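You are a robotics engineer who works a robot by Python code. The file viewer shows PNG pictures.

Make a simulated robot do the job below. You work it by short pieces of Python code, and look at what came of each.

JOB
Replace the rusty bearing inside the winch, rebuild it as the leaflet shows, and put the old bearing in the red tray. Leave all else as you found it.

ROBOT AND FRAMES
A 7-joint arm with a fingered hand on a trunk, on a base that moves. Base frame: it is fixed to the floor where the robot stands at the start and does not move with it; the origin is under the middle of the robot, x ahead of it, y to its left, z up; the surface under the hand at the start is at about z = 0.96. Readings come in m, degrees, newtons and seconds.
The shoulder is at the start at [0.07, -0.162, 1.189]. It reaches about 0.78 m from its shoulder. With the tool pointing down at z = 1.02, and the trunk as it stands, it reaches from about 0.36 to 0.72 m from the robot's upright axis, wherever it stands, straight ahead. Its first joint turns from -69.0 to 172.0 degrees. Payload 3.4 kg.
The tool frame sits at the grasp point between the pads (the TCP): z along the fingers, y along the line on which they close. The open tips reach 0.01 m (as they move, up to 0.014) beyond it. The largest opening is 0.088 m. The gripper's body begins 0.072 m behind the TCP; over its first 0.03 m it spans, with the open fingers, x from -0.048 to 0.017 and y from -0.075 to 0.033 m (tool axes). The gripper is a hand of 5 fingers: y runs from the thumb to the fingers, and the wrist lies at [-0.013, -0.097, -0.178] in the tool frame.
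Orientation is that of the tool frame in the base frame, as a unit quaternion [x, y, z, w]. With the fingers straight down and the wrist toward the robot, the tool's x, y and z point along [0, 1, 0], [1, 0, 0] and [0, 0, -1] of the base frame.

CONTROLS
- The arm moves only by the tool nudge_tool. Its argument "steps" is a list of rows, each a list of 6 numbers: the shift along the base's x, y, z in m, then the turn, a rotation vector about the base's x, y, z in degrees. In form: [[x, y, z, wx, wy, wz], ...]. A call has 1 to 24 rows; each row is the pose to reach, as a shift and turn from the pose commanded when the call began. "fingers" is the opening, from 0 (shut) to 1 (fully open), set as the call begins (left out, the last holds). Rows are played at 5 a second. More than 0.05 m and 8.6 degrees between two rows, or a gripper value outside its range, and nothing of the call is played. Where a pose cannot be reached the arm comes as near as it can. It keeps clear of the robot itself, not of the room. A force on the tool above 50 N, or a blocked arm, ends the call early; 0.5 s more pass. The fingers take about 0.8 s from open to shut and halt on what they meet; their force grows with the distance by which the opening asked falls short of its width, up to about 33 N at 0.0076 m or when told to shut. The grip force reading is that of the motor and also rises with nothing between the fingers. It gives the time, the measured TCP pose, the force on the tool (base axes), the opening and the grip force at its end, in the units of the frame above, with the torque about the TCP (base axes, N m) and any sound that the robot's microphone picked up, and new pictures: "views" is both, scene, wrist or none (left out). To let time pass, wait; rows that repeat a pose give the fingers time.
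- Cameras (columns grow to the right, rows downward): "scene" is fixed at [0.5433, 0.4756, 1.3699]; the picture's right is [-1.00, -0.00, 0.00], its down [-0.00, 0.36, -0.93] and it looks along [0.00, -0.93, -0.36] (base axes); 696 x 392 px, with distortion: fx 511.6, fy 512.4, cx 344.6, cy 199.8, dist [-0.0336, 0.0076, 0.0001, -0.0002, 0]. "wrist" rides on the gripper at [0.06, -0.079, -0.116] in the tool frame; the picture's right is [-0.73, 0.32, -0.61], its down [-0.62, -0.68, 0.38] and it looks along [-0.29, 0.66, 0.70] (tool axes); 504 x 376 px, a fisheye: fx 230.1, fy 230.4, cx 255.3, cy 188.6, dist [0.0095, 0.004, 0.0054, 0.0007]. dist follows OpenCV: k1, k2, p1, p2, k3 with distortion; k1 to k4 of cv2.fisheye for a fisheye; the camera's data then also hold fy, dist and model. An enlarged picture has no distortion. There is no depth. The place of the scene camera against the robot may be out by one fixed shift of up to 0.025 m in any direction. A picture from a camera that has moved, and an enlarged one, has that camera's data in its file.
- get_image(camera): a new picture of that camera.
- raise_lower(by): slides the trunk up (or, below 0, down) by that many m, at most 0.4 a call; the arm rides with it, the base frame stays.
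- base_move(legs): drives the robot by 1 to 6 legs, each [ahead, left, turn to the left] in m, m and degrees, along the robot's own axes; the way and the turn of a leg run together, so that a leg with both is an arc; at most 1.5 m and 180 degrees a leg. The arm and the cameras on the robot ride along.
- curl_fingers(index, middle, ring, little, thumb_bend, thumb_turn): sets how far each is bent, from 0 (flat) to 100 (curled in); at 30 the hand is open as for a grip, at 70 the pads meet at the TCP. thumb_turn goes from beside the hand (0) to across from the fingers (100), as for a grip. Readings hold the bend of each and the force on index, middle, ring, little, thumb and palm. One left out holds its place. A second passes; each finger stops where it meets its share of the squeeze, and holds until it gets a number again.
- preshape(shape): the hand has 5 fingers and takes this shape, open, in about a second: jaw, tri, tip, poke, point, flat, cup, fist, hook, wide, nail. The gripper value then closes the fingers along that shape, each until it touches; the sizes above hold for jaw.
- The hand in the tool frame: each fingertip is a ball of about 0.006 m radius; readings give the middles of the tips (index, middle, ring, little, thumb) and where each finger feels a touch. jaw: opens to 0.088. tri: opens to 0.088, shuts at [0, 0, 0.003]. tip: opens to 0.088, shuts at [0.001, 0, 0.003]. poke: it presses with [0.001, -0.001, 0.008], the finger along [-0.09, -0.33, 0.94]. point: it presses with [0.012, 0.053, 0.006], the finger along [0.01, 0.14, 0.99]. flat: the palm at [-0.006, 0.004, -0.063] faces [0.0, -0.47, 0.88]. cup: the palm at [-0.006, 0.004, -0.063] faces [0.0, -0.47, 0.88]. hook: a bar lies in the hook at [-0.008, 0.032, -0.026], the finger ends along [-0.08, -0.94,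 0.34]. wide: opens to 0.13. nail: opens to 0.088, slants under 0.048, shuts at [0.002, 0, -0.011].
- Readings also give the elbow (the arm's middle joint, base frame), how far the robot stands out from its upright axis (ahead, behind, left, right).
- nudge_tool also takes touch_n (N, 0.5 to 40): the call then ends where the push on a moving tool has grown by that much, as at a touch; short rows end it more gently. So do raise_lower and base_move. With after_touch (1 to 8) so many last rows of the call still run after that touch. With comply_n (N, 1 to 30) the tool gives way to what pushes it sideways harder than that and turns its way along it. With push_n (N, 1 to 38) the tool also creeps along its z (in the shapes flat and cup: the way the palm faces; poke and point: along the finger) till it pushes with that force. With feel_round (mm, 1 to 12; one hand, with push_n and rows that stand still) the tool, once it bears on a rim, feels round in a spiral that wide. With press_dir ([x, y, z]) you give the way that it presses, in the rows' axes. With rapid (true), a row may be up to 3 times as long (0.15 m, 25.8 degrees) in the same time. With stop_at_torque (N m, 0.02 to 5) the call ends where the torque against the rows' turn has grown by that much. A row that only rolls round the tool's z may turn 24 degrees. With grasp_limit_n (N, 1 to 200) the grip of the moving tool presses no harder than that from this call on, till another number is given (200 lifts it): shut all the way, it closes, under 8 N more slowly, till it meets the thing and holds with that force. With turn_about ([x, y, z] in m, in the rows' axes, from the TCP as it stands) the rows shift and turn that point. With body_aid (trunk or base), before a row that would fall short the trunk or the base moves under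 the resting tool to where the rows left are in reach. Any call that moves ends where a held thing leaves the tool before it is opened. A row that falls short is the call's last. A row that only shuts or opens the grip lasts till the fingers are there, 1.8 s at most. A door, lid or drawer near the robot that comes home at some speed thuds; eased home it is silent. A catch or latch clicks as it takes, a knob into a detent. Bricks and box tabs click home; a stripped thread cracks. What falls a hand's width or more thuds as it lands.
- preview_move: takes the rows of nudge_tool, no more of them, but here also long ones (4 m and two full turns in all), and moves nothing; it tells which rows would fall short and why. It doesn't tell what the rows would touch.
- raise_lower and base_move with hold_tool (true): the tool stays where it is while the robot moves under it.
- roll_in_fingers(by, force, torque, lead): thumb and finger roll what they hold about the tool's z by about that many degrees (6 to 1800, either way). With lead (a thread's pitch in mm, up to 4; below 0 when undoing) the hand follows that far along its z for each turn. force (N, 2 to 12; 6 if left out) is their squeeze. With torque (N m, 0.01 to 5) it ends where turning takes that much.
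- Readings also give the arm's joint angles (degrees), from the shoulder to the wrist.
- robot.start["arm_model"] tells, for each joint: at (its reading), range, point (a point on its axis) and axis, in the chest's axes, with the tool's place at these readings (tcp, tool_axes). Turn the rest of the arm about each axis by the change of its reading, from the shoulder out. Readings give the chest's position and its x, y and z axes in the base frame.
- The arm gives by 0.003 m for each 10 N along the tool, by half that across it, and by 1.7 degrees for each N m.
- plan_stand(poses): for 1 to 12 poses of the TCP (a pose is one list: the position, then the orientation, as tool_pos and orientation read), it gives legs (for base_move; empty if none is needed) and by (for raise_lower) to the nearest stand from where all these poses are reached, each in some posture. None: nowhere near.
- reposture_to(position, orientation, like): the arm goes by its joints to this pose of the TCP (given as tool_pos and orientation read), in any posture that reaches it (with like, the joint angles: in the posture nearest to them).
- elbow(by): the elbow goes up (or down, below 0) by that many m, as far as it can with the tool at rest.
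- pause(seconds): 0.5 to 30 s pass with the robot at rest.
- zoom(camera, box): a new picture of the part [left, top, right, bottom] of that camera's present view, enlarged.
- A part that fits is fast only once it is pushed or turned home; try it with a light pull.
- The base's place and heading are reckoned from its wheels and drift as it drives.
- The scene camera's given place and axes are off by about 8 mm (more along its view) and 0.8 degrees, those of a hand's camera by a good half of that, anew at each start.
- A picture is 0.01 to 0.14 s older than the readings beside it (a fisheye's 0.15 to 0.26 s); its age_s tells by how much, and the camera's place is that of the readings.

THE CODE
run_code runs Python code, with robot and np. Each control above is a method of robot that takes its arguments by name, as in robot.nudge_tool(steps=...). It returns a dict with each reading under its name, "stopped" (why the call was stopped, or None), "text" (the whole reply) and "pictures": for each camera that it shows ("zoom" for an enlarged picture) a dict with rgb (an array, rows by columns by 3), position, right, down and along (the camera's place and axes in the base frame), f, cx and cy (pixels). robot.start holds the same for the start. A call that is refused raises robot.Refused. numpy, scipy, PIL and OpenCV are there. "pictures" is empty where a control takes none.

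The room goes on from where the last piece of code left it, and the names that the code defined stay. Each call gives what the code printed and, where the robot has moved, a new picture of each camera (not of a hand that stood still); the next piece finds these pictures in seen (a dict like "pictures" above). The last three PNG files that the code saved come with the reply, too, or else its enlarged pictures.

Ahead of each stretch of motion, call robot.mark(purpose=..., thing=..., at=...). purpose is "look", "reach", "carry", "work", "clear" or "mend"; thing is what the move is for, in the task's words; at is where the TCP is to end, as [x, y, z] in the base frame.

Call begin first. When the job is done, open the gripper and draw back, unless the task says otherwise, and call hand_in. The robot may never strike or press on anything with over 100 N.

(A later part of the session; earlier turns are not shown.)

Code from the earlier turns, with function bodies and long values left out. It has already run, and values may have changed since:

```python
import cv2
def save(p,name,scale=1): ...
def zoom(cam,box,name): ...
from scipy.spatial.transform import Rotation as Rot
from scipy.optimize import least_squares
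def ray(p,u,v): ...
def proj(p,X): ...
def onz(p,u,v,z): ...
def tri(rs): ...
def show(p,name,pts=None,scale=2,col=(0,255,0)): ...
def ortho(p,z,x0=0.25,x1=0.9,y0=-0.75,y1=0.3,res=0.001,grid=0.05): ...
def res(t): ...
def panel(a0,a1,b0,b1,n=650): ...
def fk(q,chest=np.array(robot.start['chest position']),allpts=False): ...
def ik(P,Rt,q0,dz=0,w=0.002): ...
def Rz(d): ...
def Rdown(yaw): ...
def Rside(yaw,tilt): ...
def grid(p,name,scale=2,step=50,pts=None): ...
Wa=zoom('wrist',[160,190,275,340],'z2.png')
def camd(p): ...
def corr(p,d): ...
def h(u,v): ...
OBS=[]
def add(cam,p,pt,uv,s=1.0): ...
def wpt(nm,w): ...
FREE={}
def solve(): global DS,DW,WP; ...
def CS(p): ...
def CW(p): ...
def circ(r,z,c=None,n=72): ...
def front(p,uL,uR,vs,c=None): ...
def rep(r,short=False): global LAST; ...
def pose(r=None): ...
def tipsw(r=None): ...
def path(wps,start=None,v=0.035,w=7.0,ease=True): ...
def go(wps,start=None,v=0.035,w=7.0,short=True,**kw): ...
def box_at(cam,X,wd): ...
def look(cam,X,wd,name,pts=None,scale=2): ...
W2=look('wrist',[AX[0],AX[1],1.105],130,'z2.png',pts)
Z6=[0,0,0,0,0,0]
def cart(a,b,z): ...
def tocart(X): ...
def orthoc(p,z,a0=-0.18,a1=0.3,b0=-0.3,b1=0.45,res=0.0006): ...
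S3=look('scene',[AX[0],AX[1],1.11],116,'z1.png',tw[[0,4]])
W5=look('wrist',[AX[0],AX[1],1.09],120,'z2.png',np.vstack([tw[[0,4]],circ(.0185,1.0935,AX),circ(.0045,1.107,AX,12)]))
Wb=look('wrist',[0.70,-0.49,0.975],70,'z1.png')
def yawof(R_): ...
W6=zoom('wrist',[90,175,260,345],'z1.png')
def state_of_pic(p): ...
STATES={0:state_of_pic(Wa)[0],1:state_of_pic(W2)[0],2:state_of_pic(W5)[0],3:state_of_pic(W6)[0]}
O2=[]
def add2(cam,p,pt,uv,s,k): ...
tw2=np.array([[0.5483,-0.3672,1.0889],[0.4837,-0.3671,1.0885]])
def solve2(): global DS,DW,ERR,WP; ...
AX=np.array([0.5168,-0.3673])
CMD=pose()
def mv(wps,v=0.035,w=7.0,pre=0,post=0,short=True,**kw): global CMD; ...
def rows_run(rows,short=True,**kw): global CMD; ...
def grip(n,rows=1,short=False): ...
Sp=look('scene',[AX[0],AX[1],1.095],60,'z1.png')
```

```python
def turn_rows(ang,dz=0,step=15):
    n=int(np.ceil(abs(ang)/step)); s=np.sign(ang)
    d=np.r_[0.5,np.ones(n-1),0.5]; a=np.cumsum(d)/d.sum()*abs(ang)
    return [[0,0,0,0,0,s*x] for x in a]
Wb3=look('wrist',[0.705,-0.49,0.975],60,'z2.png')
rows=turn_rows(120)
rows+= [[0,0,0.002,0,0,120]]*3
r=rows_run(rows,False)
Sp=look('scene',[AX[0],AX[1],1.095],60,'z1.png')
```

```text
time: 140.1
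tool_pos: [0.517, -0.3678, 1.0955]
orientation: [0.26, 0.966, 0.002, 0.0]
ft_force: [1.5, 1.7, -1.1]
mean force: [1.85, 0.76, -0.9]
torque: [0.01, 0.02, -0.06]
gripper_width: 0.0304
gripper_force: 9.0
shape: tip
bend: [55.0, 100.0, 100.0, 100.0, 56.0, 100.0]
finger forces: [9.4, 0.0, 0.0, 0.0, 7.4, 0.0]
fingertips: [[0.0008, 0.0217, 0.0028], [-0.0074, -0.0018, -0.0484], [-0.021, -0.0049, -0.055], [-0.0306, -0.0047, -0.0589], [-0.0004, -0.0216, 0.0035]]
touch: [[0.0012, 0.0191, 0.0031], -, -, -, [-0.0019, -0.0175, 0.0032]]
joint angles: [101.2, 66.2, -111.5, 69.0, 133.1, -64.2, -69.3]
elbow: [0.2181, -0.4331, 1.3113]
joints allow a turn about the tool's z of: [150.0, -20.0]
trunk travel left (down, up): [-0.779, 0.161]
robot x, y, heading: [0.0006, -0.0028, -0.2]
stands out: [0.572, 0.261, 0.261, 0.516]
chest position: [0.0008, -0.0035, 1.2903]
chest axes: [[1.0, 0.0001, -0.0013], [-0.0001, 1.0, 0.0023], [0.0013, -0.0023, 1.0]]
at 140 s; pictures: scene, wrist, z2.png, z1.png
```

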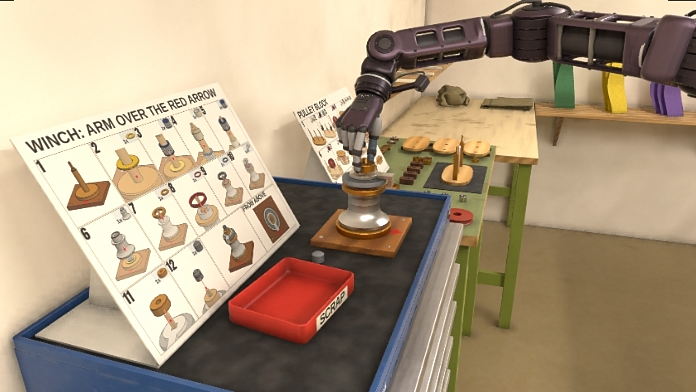

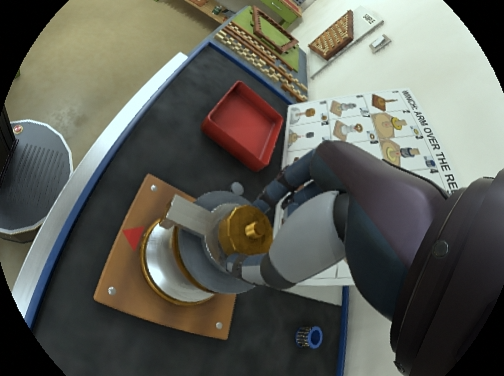

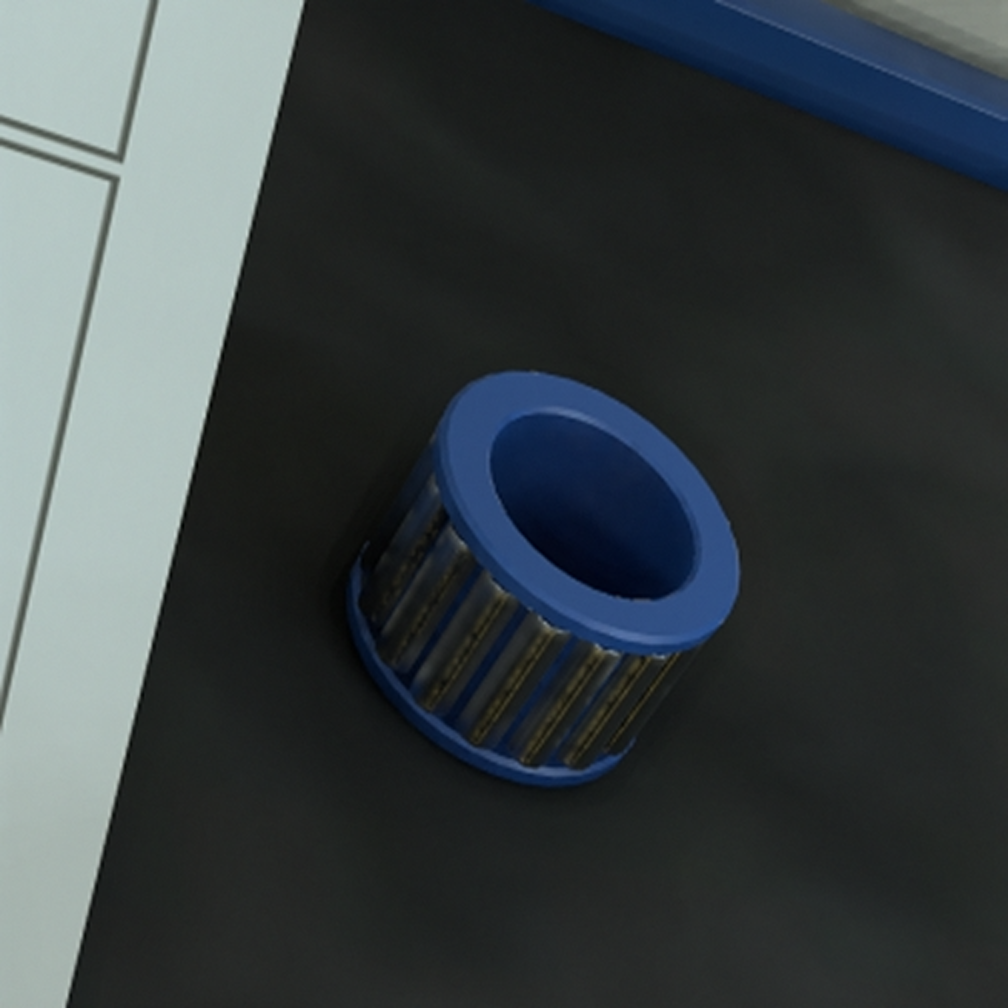

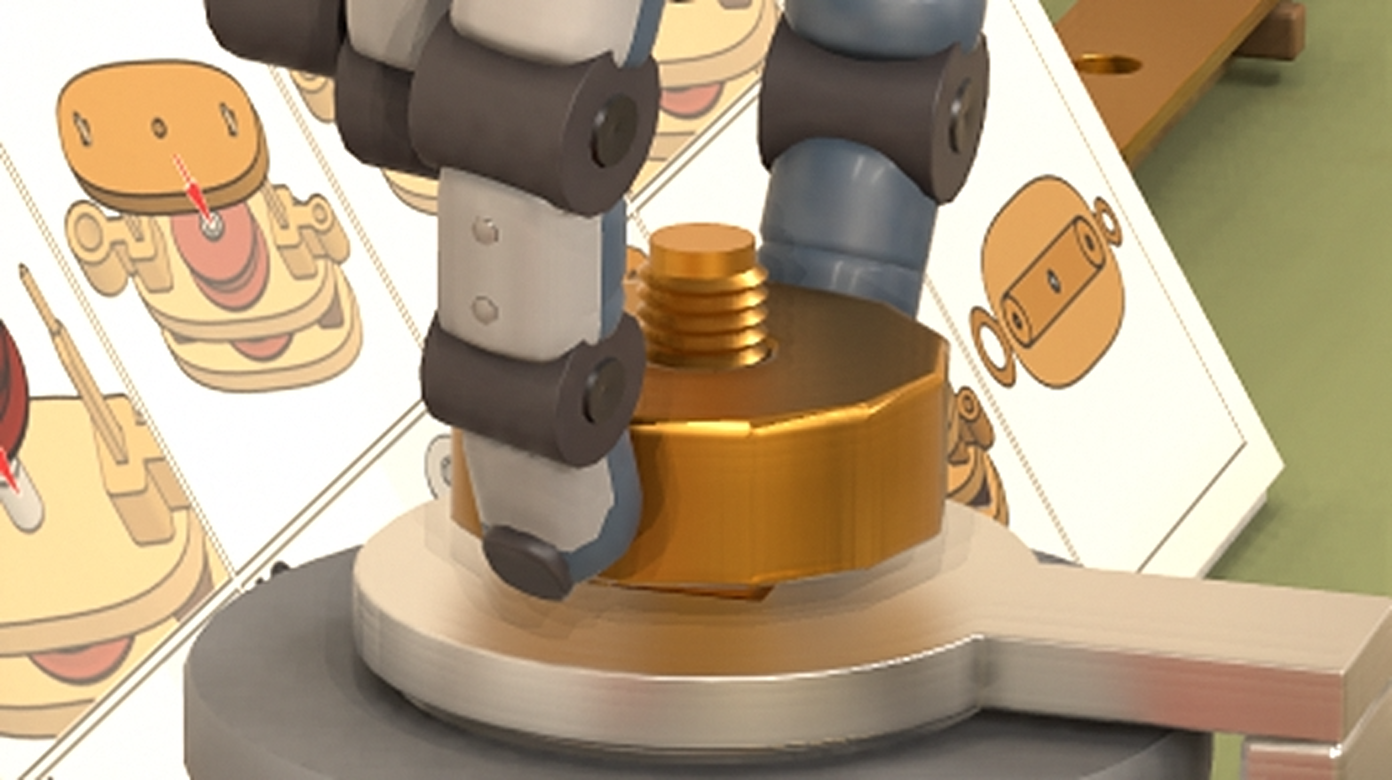

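```python
NBOX=box_at('scene',[AX[0],AX[1],1.095],60)
def nut_edge(p,v0,span=(-26,8)):
    g=p['rgb'].astype(float)[:,385:425].mean(1)
    s=g[:,0]+g[:,1]
    d=np.convolve(s,[1,1,0,-1,-1],'same')   # bright chamfer under the darker top face
    a,b=int(v0+span[0]),int(v0+span[1]); i=a+np.argmax(d[a:b])
    w=np.clip(d[i-2:i+3],0,None); return float((w*np.arange(i-2,i+3)).sum()/w.sum())
pz=robot.zoom(camera='scene',box=NBOX)['pictures']['zoom']
ve=nut_edge(pz,208,(-10,10)); PXMM=(proj(CS(pz),[[AX[0],AX[1]+.018,1.095]])-proj(CS(pz),[[AX[0],AX[1]+.018,1.096]]))[0,1]
print(ve,PXMM)
NSTROKE=1
def unstroke():
    global ve,pz,NSTROKE
    rows_run([[0,0,-0.0005,0,0,0],[0,0,-0.0015,0,0,0]]+[[0,0,-0.0015,0,0,q[5]] for q in turn_rows(-120,step=20)],fingers=0.53)
    r=rows_run([Z6]+turn_rows(120)+[[0,0,0.002,0,0,120]]*2,fingers=0.0,grasp_limit_n=9)
    pz=robot.zoom(camera='scene',box=NBOX)['pictures']['zoom']
    v=nut_edge(pz,ve,(-20,6)); rise=(ve-v)/PXMM; ve=v; NSTROKE+=1
    print('stroke',NSTROKE,'rise mm %.2f'%rise,r.get('mean force'))
    return rise,r
for i in range(3):
    rise,r=unstroke()
    if r['stopped'] or not 0.2<rise<0.9: break
grid(pz,'z1.png')
```

```text
205.08889939709184 6.593955701286632
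t 143.1 pos [0.5165, -0.3673, 1.0943] F [-0.1, 0.0, -0.4] T [0.0, -0.01, -0.02] w 0.0471 ff [0.0, 0.0, 0.1, 0.0, 0.0, 0.0] stop None
t 146.1 pos [0.516, -0.3674, 1.0957] F [1.9, 2.2, -2.2] T [0.03, 0.03, -0.06] w 0.0308 ff [9.3, 0.0, 0.0, 0.1, 6.5, 0.0] stop None
stroke 2 rise mm 0.19 None
at 146 s; pictures: scene, wrist, z1.png
```

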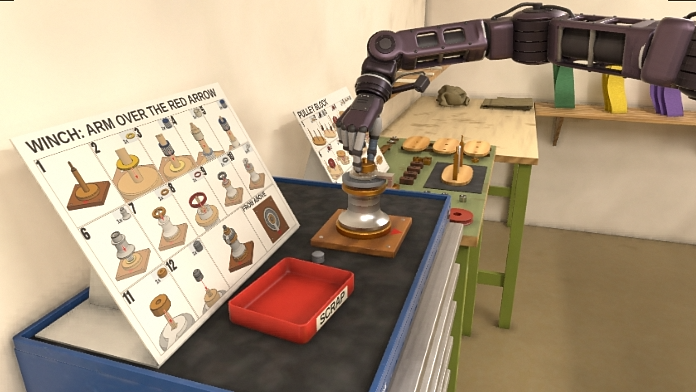

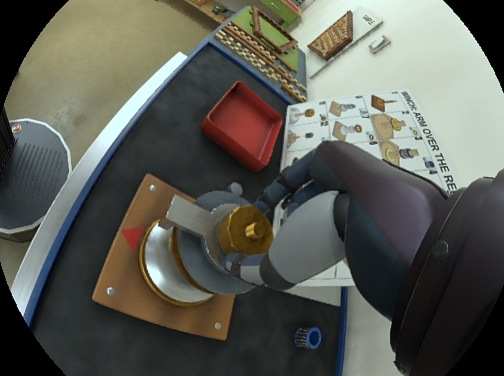

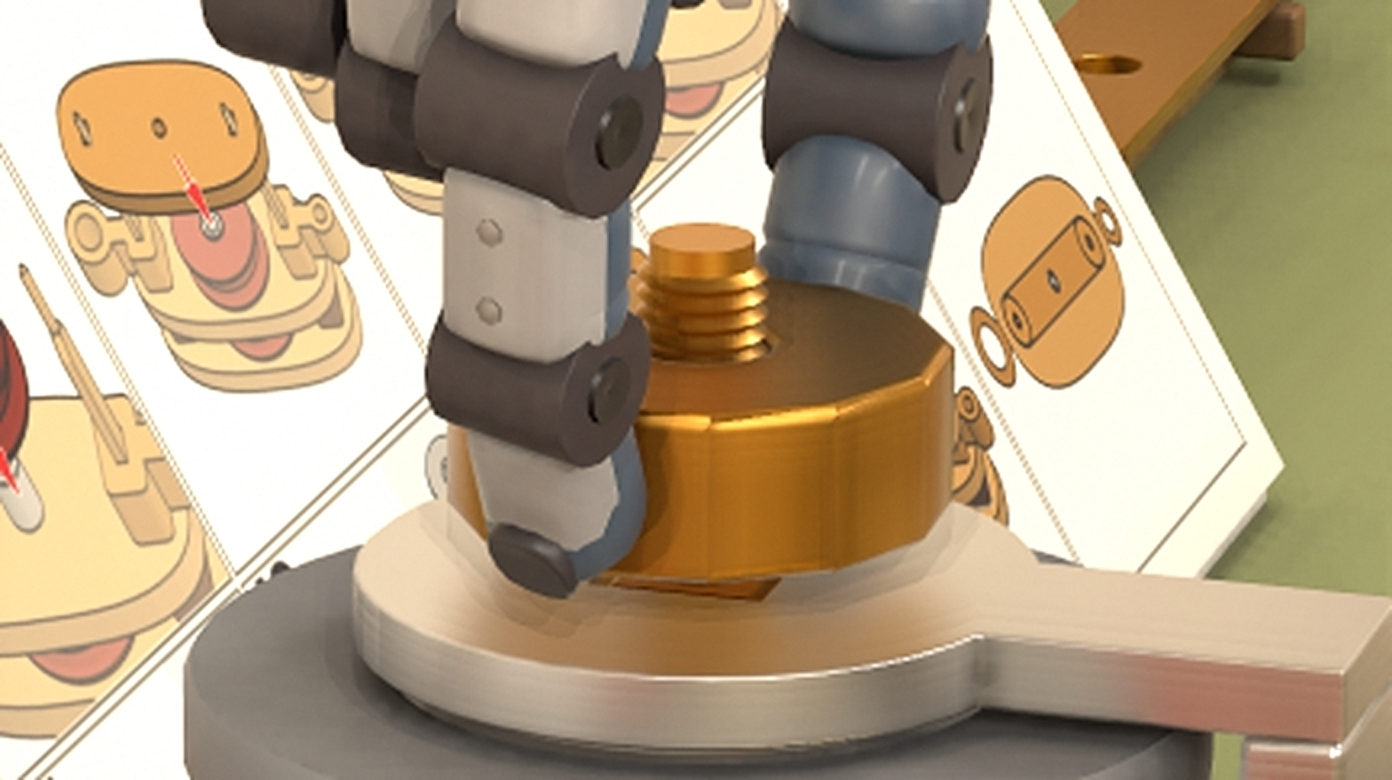

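```python
def nut_edge(p,v0,span=(-26,8)):
    g=p['rgb'].astype(float)[:,340:420].sum(2)
    d=cv2.GaussianBlur(g,(0,0),1.0); d=d[2:]-d[:-2]
    a,b=int(v0+span[0]),int(v0+span[1])
    return float(np.median(a+1+np.argmax(d[a:b],0)))
ve=nut_edge(pz,205,(-10,10)); print(ve)
hist=[]
for i in range(4):
    rise,r=unstroke(); hist.append(rise)
    if r['stopped'] or rise>1.05 or (len(hist)>1 and sum(hist[-2:])<0.4): break
grid(pz,'z1.png')
```

```text
207.0
t 149.1 pos [0.5167, -0.3685, 1.0939] F [0.6, -0.1, -0.5] T [-0.04, -0.01, -0.01] w 0.0465 ff [0.0, 0.1, 0.0, 0.0, 0.0, 0.1] stop None
t 152.0 pos [0.5178, -0.3673, 1.0959] F [2.6, 0.6, -1.4] T [0.04, 0.02, -0.08] w 0.0296 ff [8.9, 0.0, 0.1, 0.0, 7.0, 0.0] stop None
stroke 3 rise mm 0.45 None
t 155.2 pos [0.5159, -0.3697, 1.0955] F [-0.4, 0.5, 0.7] T [-0.04, 0.0, 0.0] w 0.0484 ff [0.0, 0.1, 0.1, 0.0, 0.0, 0.0] stop None
t 158.6 pos [0.5183, -0.3697, 1.0954] F [2.7, 1.3, -2.2] T [-0.02, 0.0, 0.0] w 0.0312 ff [8.4, 0.0, 0.1, 0.0, 6.2, 0.1] stop None
stroke 4 rise mm 0.45 None
t 161.5 pos [0.5165, -0.3677, 1.0959] F [0.5, 0.4, 1.3] T [0.03, -0.01, 0.01] w 0.0471 ff [0.0, 0.1, 0.0, 0.0, 0.1, 0.0] stop None
t 164.9 pos [0.5182, -0.3677, 1.0968] F [0.6, 0.5, -2.9] T [0.02, 0.0, -0.02] w 0.0301 ff [9.6, 0.0, 0.1, 0.0, 8.5, 0.1] stop None
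stroke 5 rise mm 0.45 None
t 167.9 pos [0.5164, -0.3691, 1.0967] F [0.1, 0.4, 1.1] T [-0.01, -0.01, -0.02] w 0.0472 ff [0.1, 0.0, 0.0, 0.1, 0.0, 0.0] stop None
t 170.9 pos [0.517, -0.3678, 1.0973] F [0.8, 2.4, -0.8] T [0.03, 0.01, 0.02] w 0.0303 ff [9.6, 0.0, 0.0, 0.0, 7.5, 0.0] stop None
stroke 6 rise mm 0.91 None
at 171 s; pictures: scene, wrist, z1.png
```

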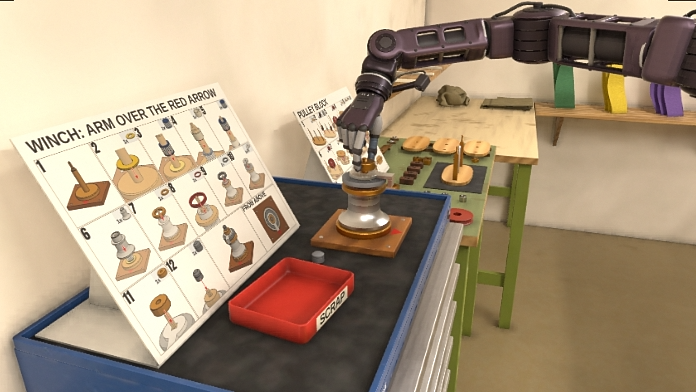

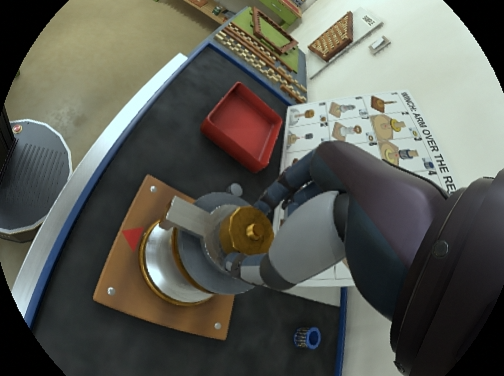

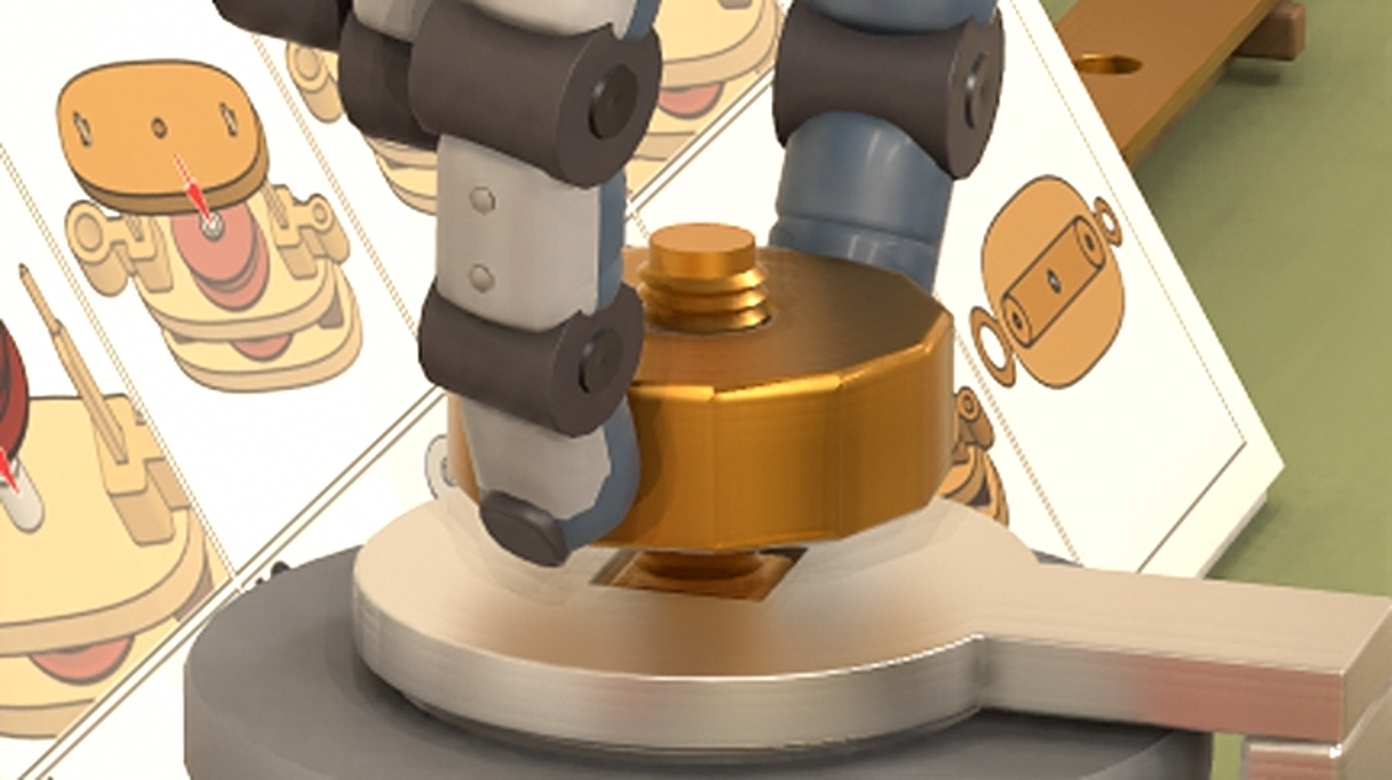

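```python
print('nut',front(pz,447,953,[388,549]))
NUT_FREE=CMD[0].copy()
robot.mark(purpose='carry',thing='brass nut of the winch',at=[AX[0],AX[1],1.125])
r=rows_run([[0,0,z,0,0,0] for z in (.001,.002,.0035,.005,.008,.012,.017,.022,.027)],False,touch_n=4)
Sp=look('scene',[AX[0],AX[1],1.105],70,'z1.png')
```

```text
nut ('dia 0.0375', array([ 0.5166, -0.367 ]), [np.float64(1.1009), np.float64(1.0887)])
time: 173.2
tool_pos: [0.516, -0.3669, 1.1247]
orientation: [0.259, 0.966, 0.003, 0.001]
ft_force: [0.5, -0.3, -2.0]
torque: [0.01, 0.0, 0.02]
gripper_width: 0.0305
gripper_force: 9.0
shape: tip
bend: [56.0, 100.0, 100.0, 100.0, 55.0, 100.0]
finger forces: [8.4, 0.0, 0.0, 0.0, 8.4, 0.1]
fingertips: [[-0.0001, 0.0211, 0.0029], [-0.0066, -0.0025, -0.049], [-0.0211, -0.0042, -0.0542], [-0.0309, -0.0057, -0.0593], [-0.0005, -0.0219, 0.0026]]
touch: [[-0.0014, 0.017, 0.0028], -, -, -, [0.0002, -0.0184, 0.0021]]
joint angles: [106.2, 66.2, -112.1, 69.1, 132.5, -67.7, -66.7]
elbow: [0.217, -0.4299, 1.322]
joints allow a turn about the tool's z of: [140.0, -20.0]
trunk travel left (down, up): [-0.779, 0.161]
robot x, y, heading: [0.0006, -0.0028, -0.2]
stands out: [0.572, 0.261, 0.261, 0.516]
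chest position: [0.0001, -0.0028, 1.2878]
chest axes: [[1.0, -0.0001, -0.0007], [0.0001, 1.0, 0.0024], [0.0007, -0.0024, 1.0]]
at 173 s; pictures: scene, wrist, z1.png
```

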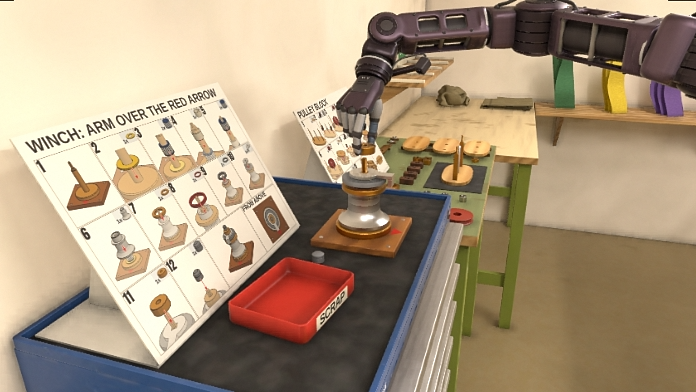

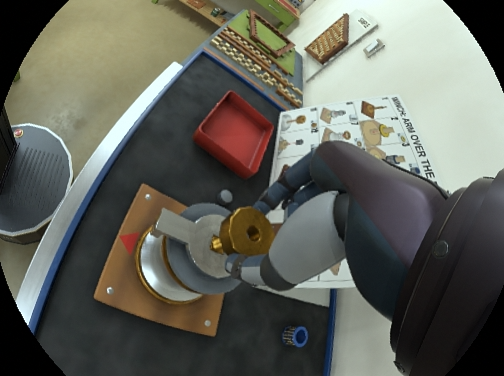

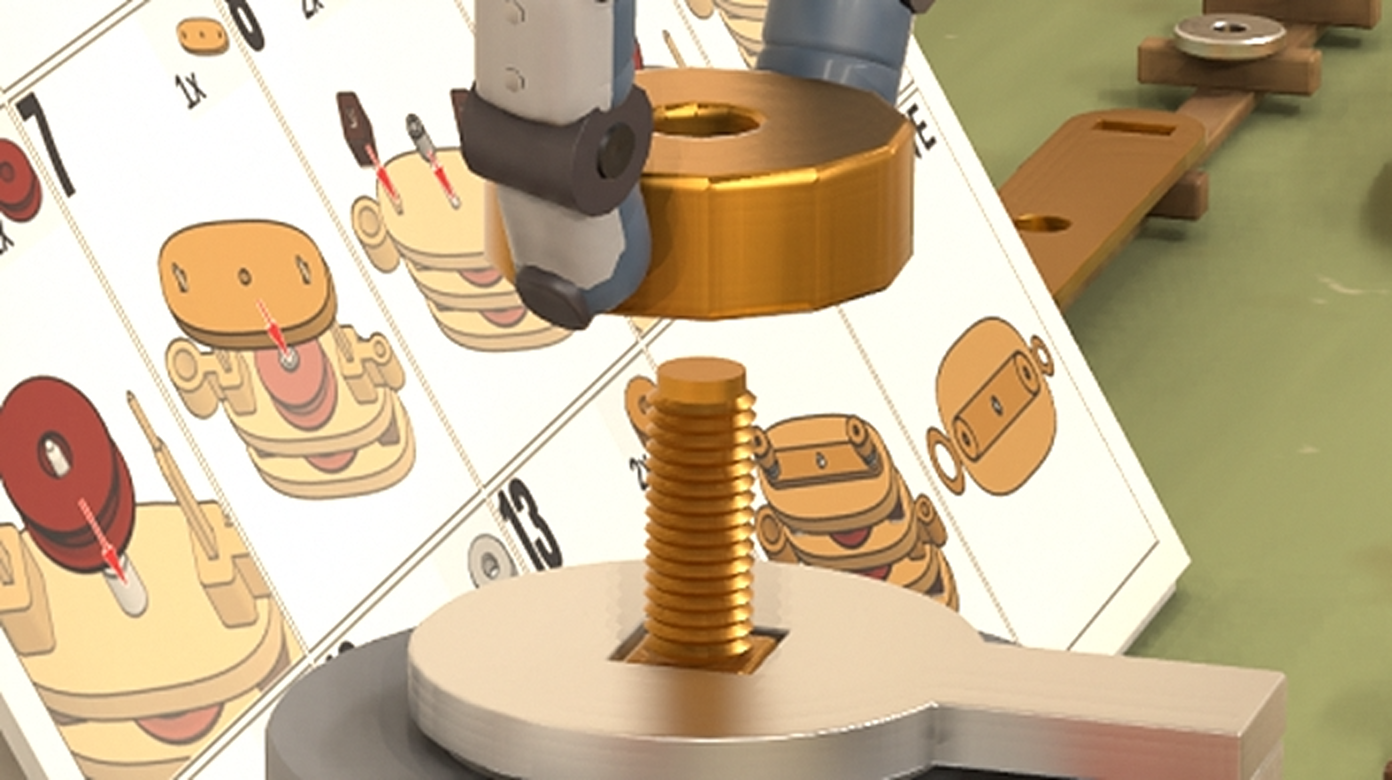

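```python
Pn=cart(-0.03,0.123,0.971); Rc=Rdown(-18)
robot.mark(purpose='carry',thing='brass nut of the winch',at=[float(x) for x in Pn])
mv([(cart(-0.012,0.06,1.13),Rdown(20)),(cart(-0.027,0.113,1.10),Rdown(-12)),(cart(-0.03,0.123,1.05),Rc),(cart(-0.03,0.123,0.979),Rc,0.025)],w=8)
r=rows_run([[0,0,-0.0025*i,0,0,0] for i in range(1,6)],False,touch_n=2.5)
Sx=look('scene',pose()[0],116,'z1.png')
```

```text
t 176.6 pos [0.5267, -0.2413, 0.9787] F [0.0, 0.0, -0.2] T [-0.04, 0.0, -0.03] w 0.0305 ff [8.3, 0.0, 0.1, 0.0, 8.4, 0.1] stop None
time: 178.3
tool_pos: [0.5271, -0.2398, 0.9701]
orientation: [0.808, 0.59, 0.001, 0.0]
ft_force: [-0.3, 0.2, -0.2]
torque: [-0.02, -0.03, 0.01]
gripper_width: 0.0306
gripper_force: 8.8
shape: tip
bend: [57.0, 100.0, 100.0, 100.0, 55.0, 100.0]
finger forces: [8.8, 0.0, 0.0, 0.0, 8.6, 0.1]
fingertips: [[-0.0013, 0.0196, 0.0032], [-0.0066, -0.0025, -0.049], [-0.0211, -0.0042, -0.0542], [-0.0309, -0.0057, -0.0593], [0.0004, -0.0232, 0.0023]]
touch: [[-0.0012, 0.0166, 0.0028], -, -, -, [0.0003, -0.0189, 0.0021]]
joint angles: [92.5, 51.9, -123.1, 106.0, 38.3, -56.7, 97.5]
elbow: [0.279, -0.3906, 1.2817]
joints allow a turn about the tool's z of: [100.0, -40.0]
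trunk travel left (down, up): [-0.776, 0.164]
robot x, y, heading: [0.0006, -0.0028, -0.2]
stands out: [0.568, 0.261, 0.261, 0.468]
chest position: [0.0015, -0.0031, 1.2894]
chest axes: [[1.0, 0.0, -0.0009], [0.0, 1.0, 0.0019], [0.0009, -0.0019, 1.0]]
stopped in row 5: the force on the tool changed by as much as was asked; the commanded pose now lies on the row's line, as far along as the tool got
at 178 s; pictures: scene, wrist, z1.png
```

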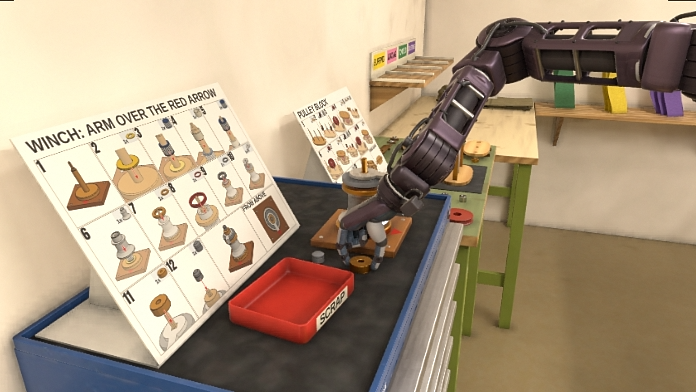

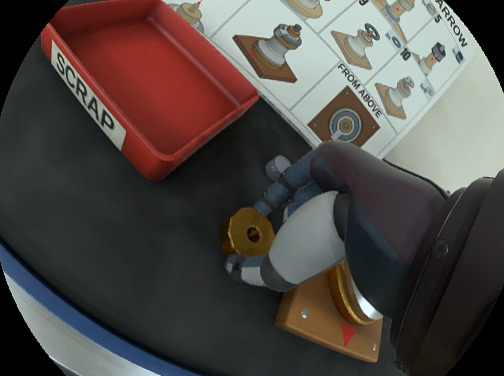

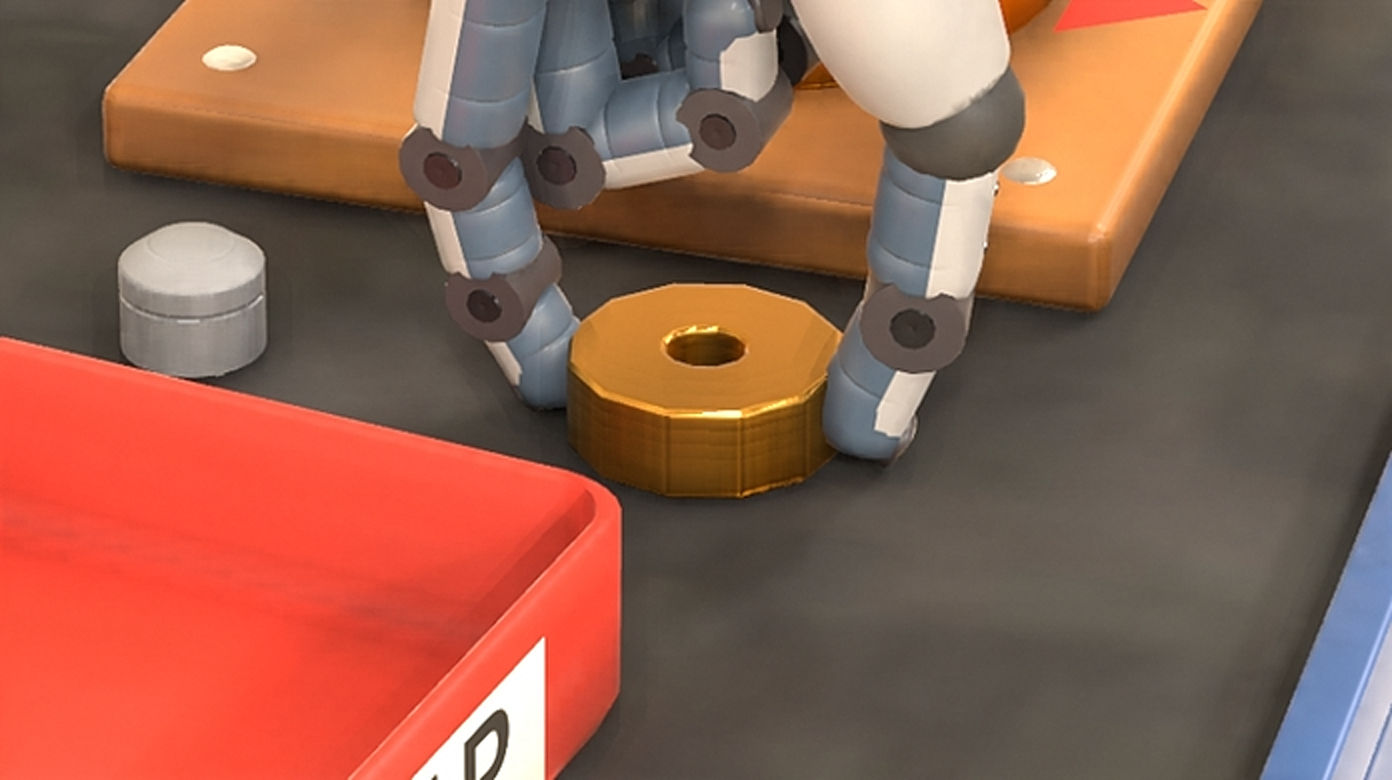

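```python
NUT_PUT=(pose()[0].copy(),pose()[1].copy(),tipsw()[[0,4]].mean(0))
robot.mark(purpose='clear',thing='brass nut of the winch',at=[float(x) for x in cart(-0.03,0.123,1.04)])
P,R_=CMD
rows_run([[0,0,0.0005,0,0,0],[0,0,0.001,0,0,0]]+path([(P+[0,0,0.075],None)],CMD,v=0.03),fingers=0.58)
Wn=look('wrist',Pn,110,'z3.png')
robot.mark(purpose='reach',thing='feeder arm of the winch',at=[AX[0],AX[1],1.083])
rep(robot.preshape(shape='tri'))
mv([(cart(-0.027,0.113,1.10),Rdown(-12)),(cart(-0.015,0.07,1.135),Rdown(5)),(cart(-0.002,0.01,1.135),Rdown(28)),([AX[0],AX[1],1.12],Rdown(32),0.02),([AX[0],AX[1],1.094],Rdown(32),0.018)],fingers=0.76,short=False)
tw=tipsw(); print(tw)
S3=look('scene',[AX[0],AX[1],1.10],116,'z1.png',tw)
W5b=look('wrist',[AX[0],AX[1],1.085],170,'z2.png',np.vstack([tw,circ(.0257,1.081,AX)]))
```

```text
t 180.8 pos [0.5271, -0.2421, 1.0452] F [-0.4, 0.3, 0.1] T [-0.01, 0.02, -0.01] w 0.0515 ff [0.0, 0.0, 0.0, 0.0, 0.1, 0.1] stop None
time: 181.7
tool_pos: [0.527, -0.242, 1.0448]
orientation: [0.808, 0.59, 0.001, 0.001]
ft_force: [-0.5, 0.0, 0.1]
torque: [0.03, 0.04, 0.0]
gripper_width: 0.0789
gripper_force: 0.1
shape: tri
bend: [32.0, 32.0, 95.0, 96.0, 35.0, 98.0]
finger forces: [0.0, 0.0, 0.0, 0.1, 0.1, 0.0]
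fingertips: [[0.0069, 0.049, 0.0017], [-0.0069, 0.047, 0.0035], [-0.0209, -0.0062, -0.0456], [-0.0298, -0.0071, -0.0522], [0.0001, -0.0499, 0.0008]]
joint angles: [102.6, 55.3, -120.9, 111.4, 48.7, -62.2, 89.7]
elbow: [0.2641, -0.4026, 1.3201]
trunk travel left (down, up): [-0.776, 0.164]
robot x, y, heading: [0.0006, -0.0028, -0.2]
stands out: [0.586, 0.261, 0.261, 0.478]
chest position: [-0.0001, -0.002, 1.2922]
chest axes: [[1.0, 0.0, -0.0008], [0.0, 1.0, 0.0019], [0.0008, -0.0019, 1.0]]
time: 184.5
tool_pos: [0.5153, -0.3689, 1.0942]
orientation: [0.486, 0.874, -0.001, 0.0]
ft_force: [-0.2, -0.7, -0.7]
torque: [-0.02, -0.02, -0.03]
gripper_width: 0.0671
gripper_force: 0.0
shape: tri
bend: [40.0, 40.0, 95.0, 96.0, 39.0, 98.0]
finger forces: [0.0, 0.0, 0.0, 0.0, 0.1, 0.1]
fingertips: [[0.0066, 0.0391, 0.0023], [-0.0067, 0.0391, 0.0031], [-0.0209, -0.0062, -0.0456], [-0.0298, -0.0071, -0.0522], [-0.0002, -0.0403, 0.0028]]
joint angles: [107.5, 73.4, -116.3, 86.3, 112.1, -47.1, -28.2]
elbow: [0.1798, -0.4467, 1.3116]
joints allow a turn about the tool's z of: [120.0, -50.0]
trunk travel left (down, up): [-0.776, 0.164]
robot x, y, heading: [0.0006, -0.0028, -0.2]
stands out: [0.576, 0.261, 0.261, 0.515]
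chest position: [0.0021, -0.0036, 1.2902]
chest axes: [[1.0, 0.0, -0.0005], [0.0, 1.0, 0.0025], [0.0005, -0.0025, 1.0]]
[[ 0.545  -0.3427  1.0918]
 [ 0.552  -0.354   1.091 ]
 [ 0.5211 -0.3898  1.1398]
 [ 0.525  -0.3979  1.1464]
 [ 0.4812 -0.3903  1.0915]]
at 185 s; pictures: scene, wrist, z3.png, z1.png, z2.png
```

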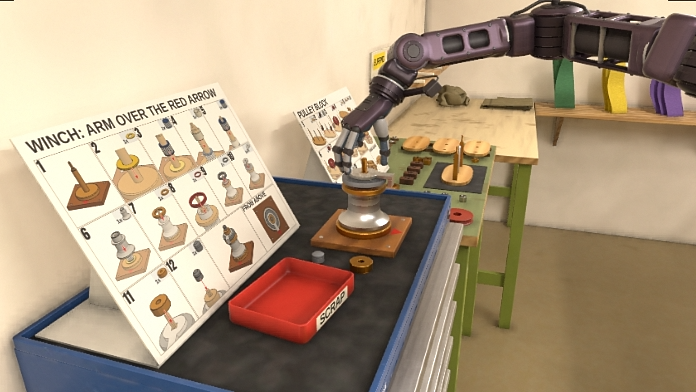

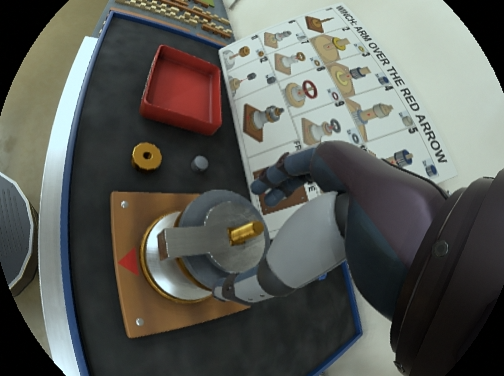

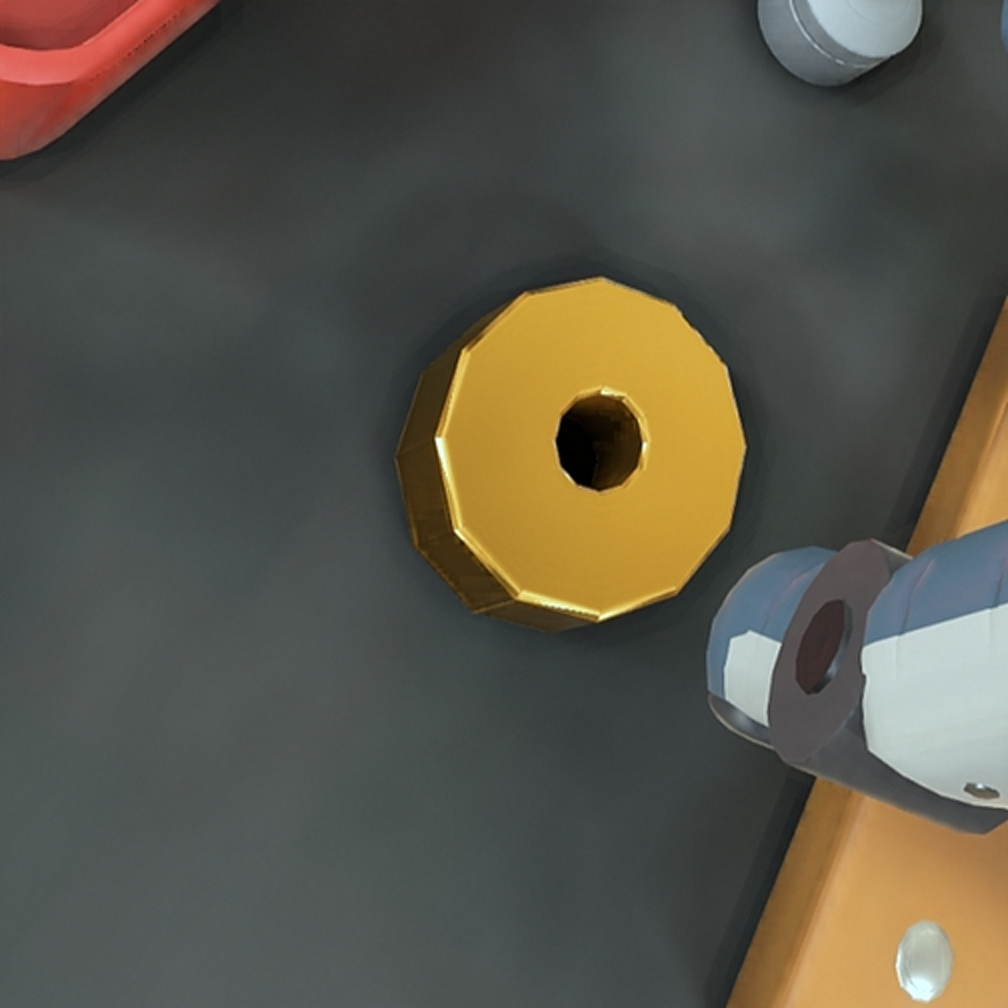

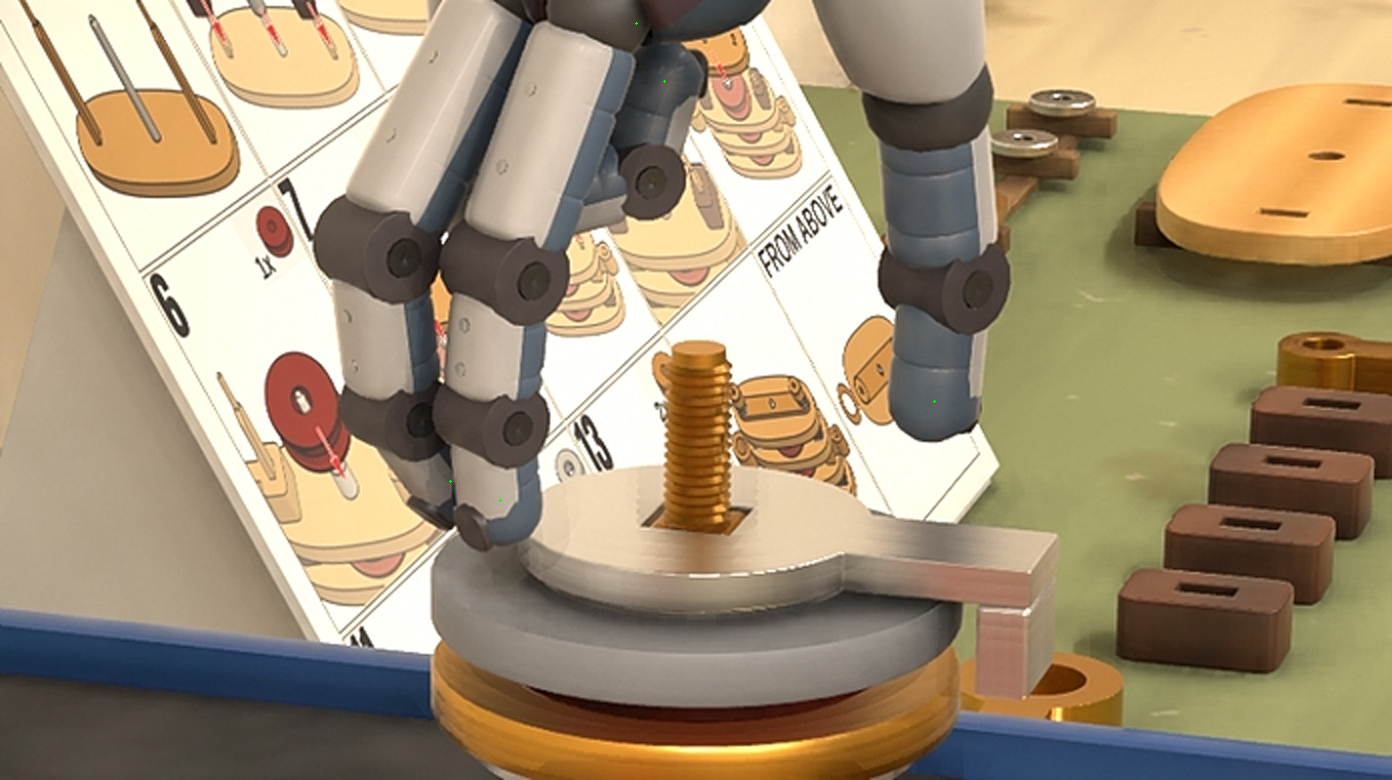

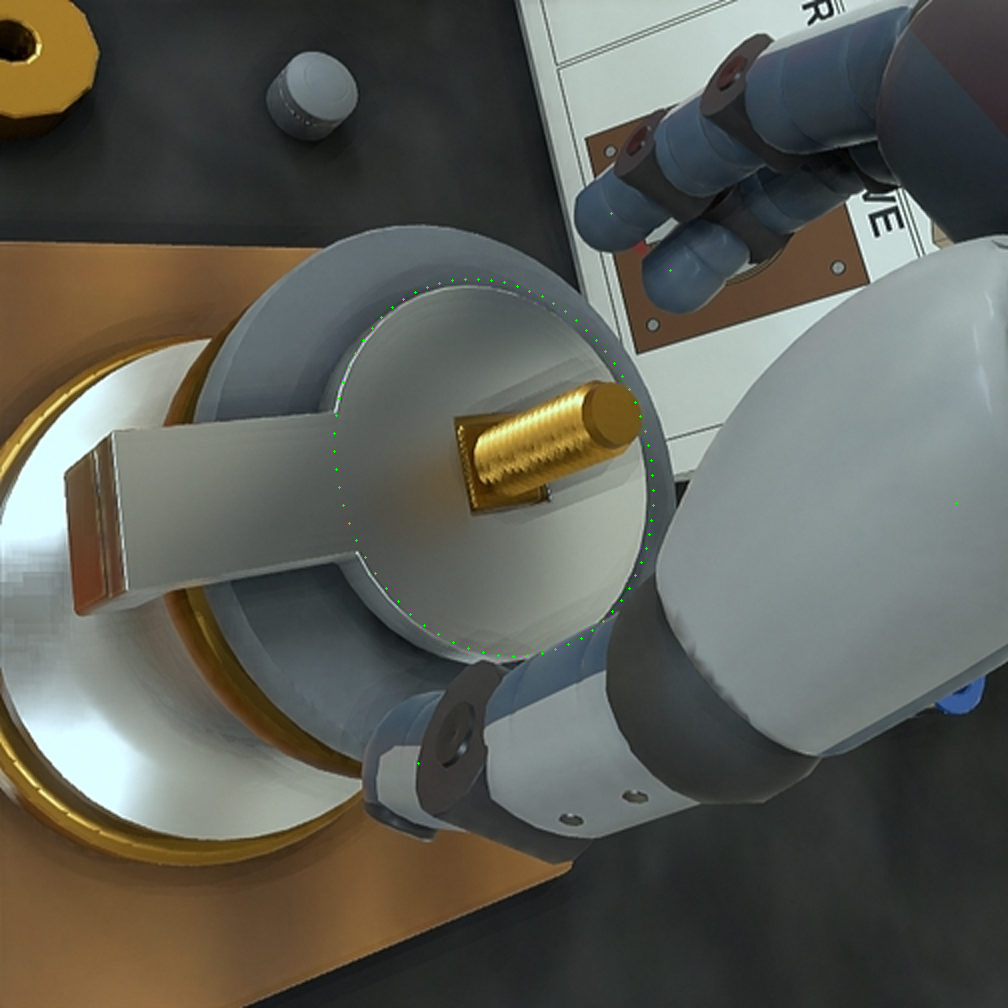

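```python
CMD=(CMD[0]-np.array([0.0007,0.0014,0]),CMD[1])
def touch_down(dist,step=0.0025,n=2.5,short=True,**kw):
    global CMD
    c=CMD; k=int(np.ceil(dist/step))
    r=rows_run([[0,0,-dist*i/k,0,0,0] for i in range(1,k+1)],short,touch_n=n,**kw)
    if r['stopped']: CMD=(np.r_[c[0][:2],r['tool_pos'][2]],c[1])
    return r
mv([([AX[0],AX[1],1.089],None)],fingers=0.68)
r=touch_down(0.009,0.0018,2.0)
r=grip(12)
tw=tipsw(); print(tw[[0,1,4]])
S3=look('scene',[AX[0],AX[1],1.085],70,'z1.png')
W5b=look('wrist',[AX[0],AX[1],1.083],150,'z2.png')
```

```text
t 185.2 pos [0.5168, -0.3673, 1.0895] F [0.6, 0.2, -0.1] T [0.01, 0.03, 0.01] w 0.0618 ff [0.1, 0.0, 0.0, 0.0, 0.0, 0.0] stop None
t 186.8 pos [0.5171, -0.3685, 1.0836] F [-0.1, 0.1, 1.0] T [-0.01, 0.01, 0.02] w 0.0612 ff [0.0, 0.5, 0.0, 0.0, 0.0, 0.1] stop stopped in row 5: the force on the tool changed by as much as was asked; the commanded pose now lies on the row's line, as far along as the tool got
time: 188.4
tool_pos: [0.5173, -0.3681, 1.0836]
orientation: [0.486, 0.874, -0.001, 0.001]
ft_force: [1.3, 1.1, 3.1]
mean force: [0.79, 0.64, 1.03]
torque: [0.02, -0.04, 0.01]
gripper_width: 0.0415
gripper_force: 11.9
shape: tri
bend: [51.0, 51.0, 98.0, 99.0, 51.0, 100.0]
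finger forces: [5.7, 7.4, 0.0, 0.0, 10.9, 0.0]
fingertips: [[0.008, 0.0271, 0.0036], [-0.0072, 0.0256, 0.0025], [-0.02, -0.0066, -0.0504], [-0.0299, -0.0071, -0.0552], [0.0011, -0.0285, 0.0034]]
touch: [[0.0071, 0.0234, 0.0043], [-0.0071, 0.0245, 0.005], -, -, [0.0002, -0.026, 0.0026]]
joint angles: [105.6, 73.2, -116.1, 86.1, 112.2, -45.3, -28.8]
elbow: [0.1822, -0.4502, 1.3074]
joints allow a turn about the tool's z of: [120.0, -50.0]
trunk travel left (down, up): [-0.776, 0.164]
robot x, y, heading: [0.0006, -0.0028, -0.2]
stands out: [0.571, 0.261, 0.261, 0.513]
chest position: [0.0015, -0.0029, 1.2907]
chest axes: [[1.0, 0.0001, -0.0006], [-0.0001, 1.0, 0.002], [0.0006, -0.002, 1.0]]
[[ 0.5361 -0.347   1.08  ]
 [ 0.5428 -0.3607  1.0811]
 [ 0.4925 -0.3822  1.0802]]
at 188 s; pictures: scene, wrist, z1.png, z2.png
```

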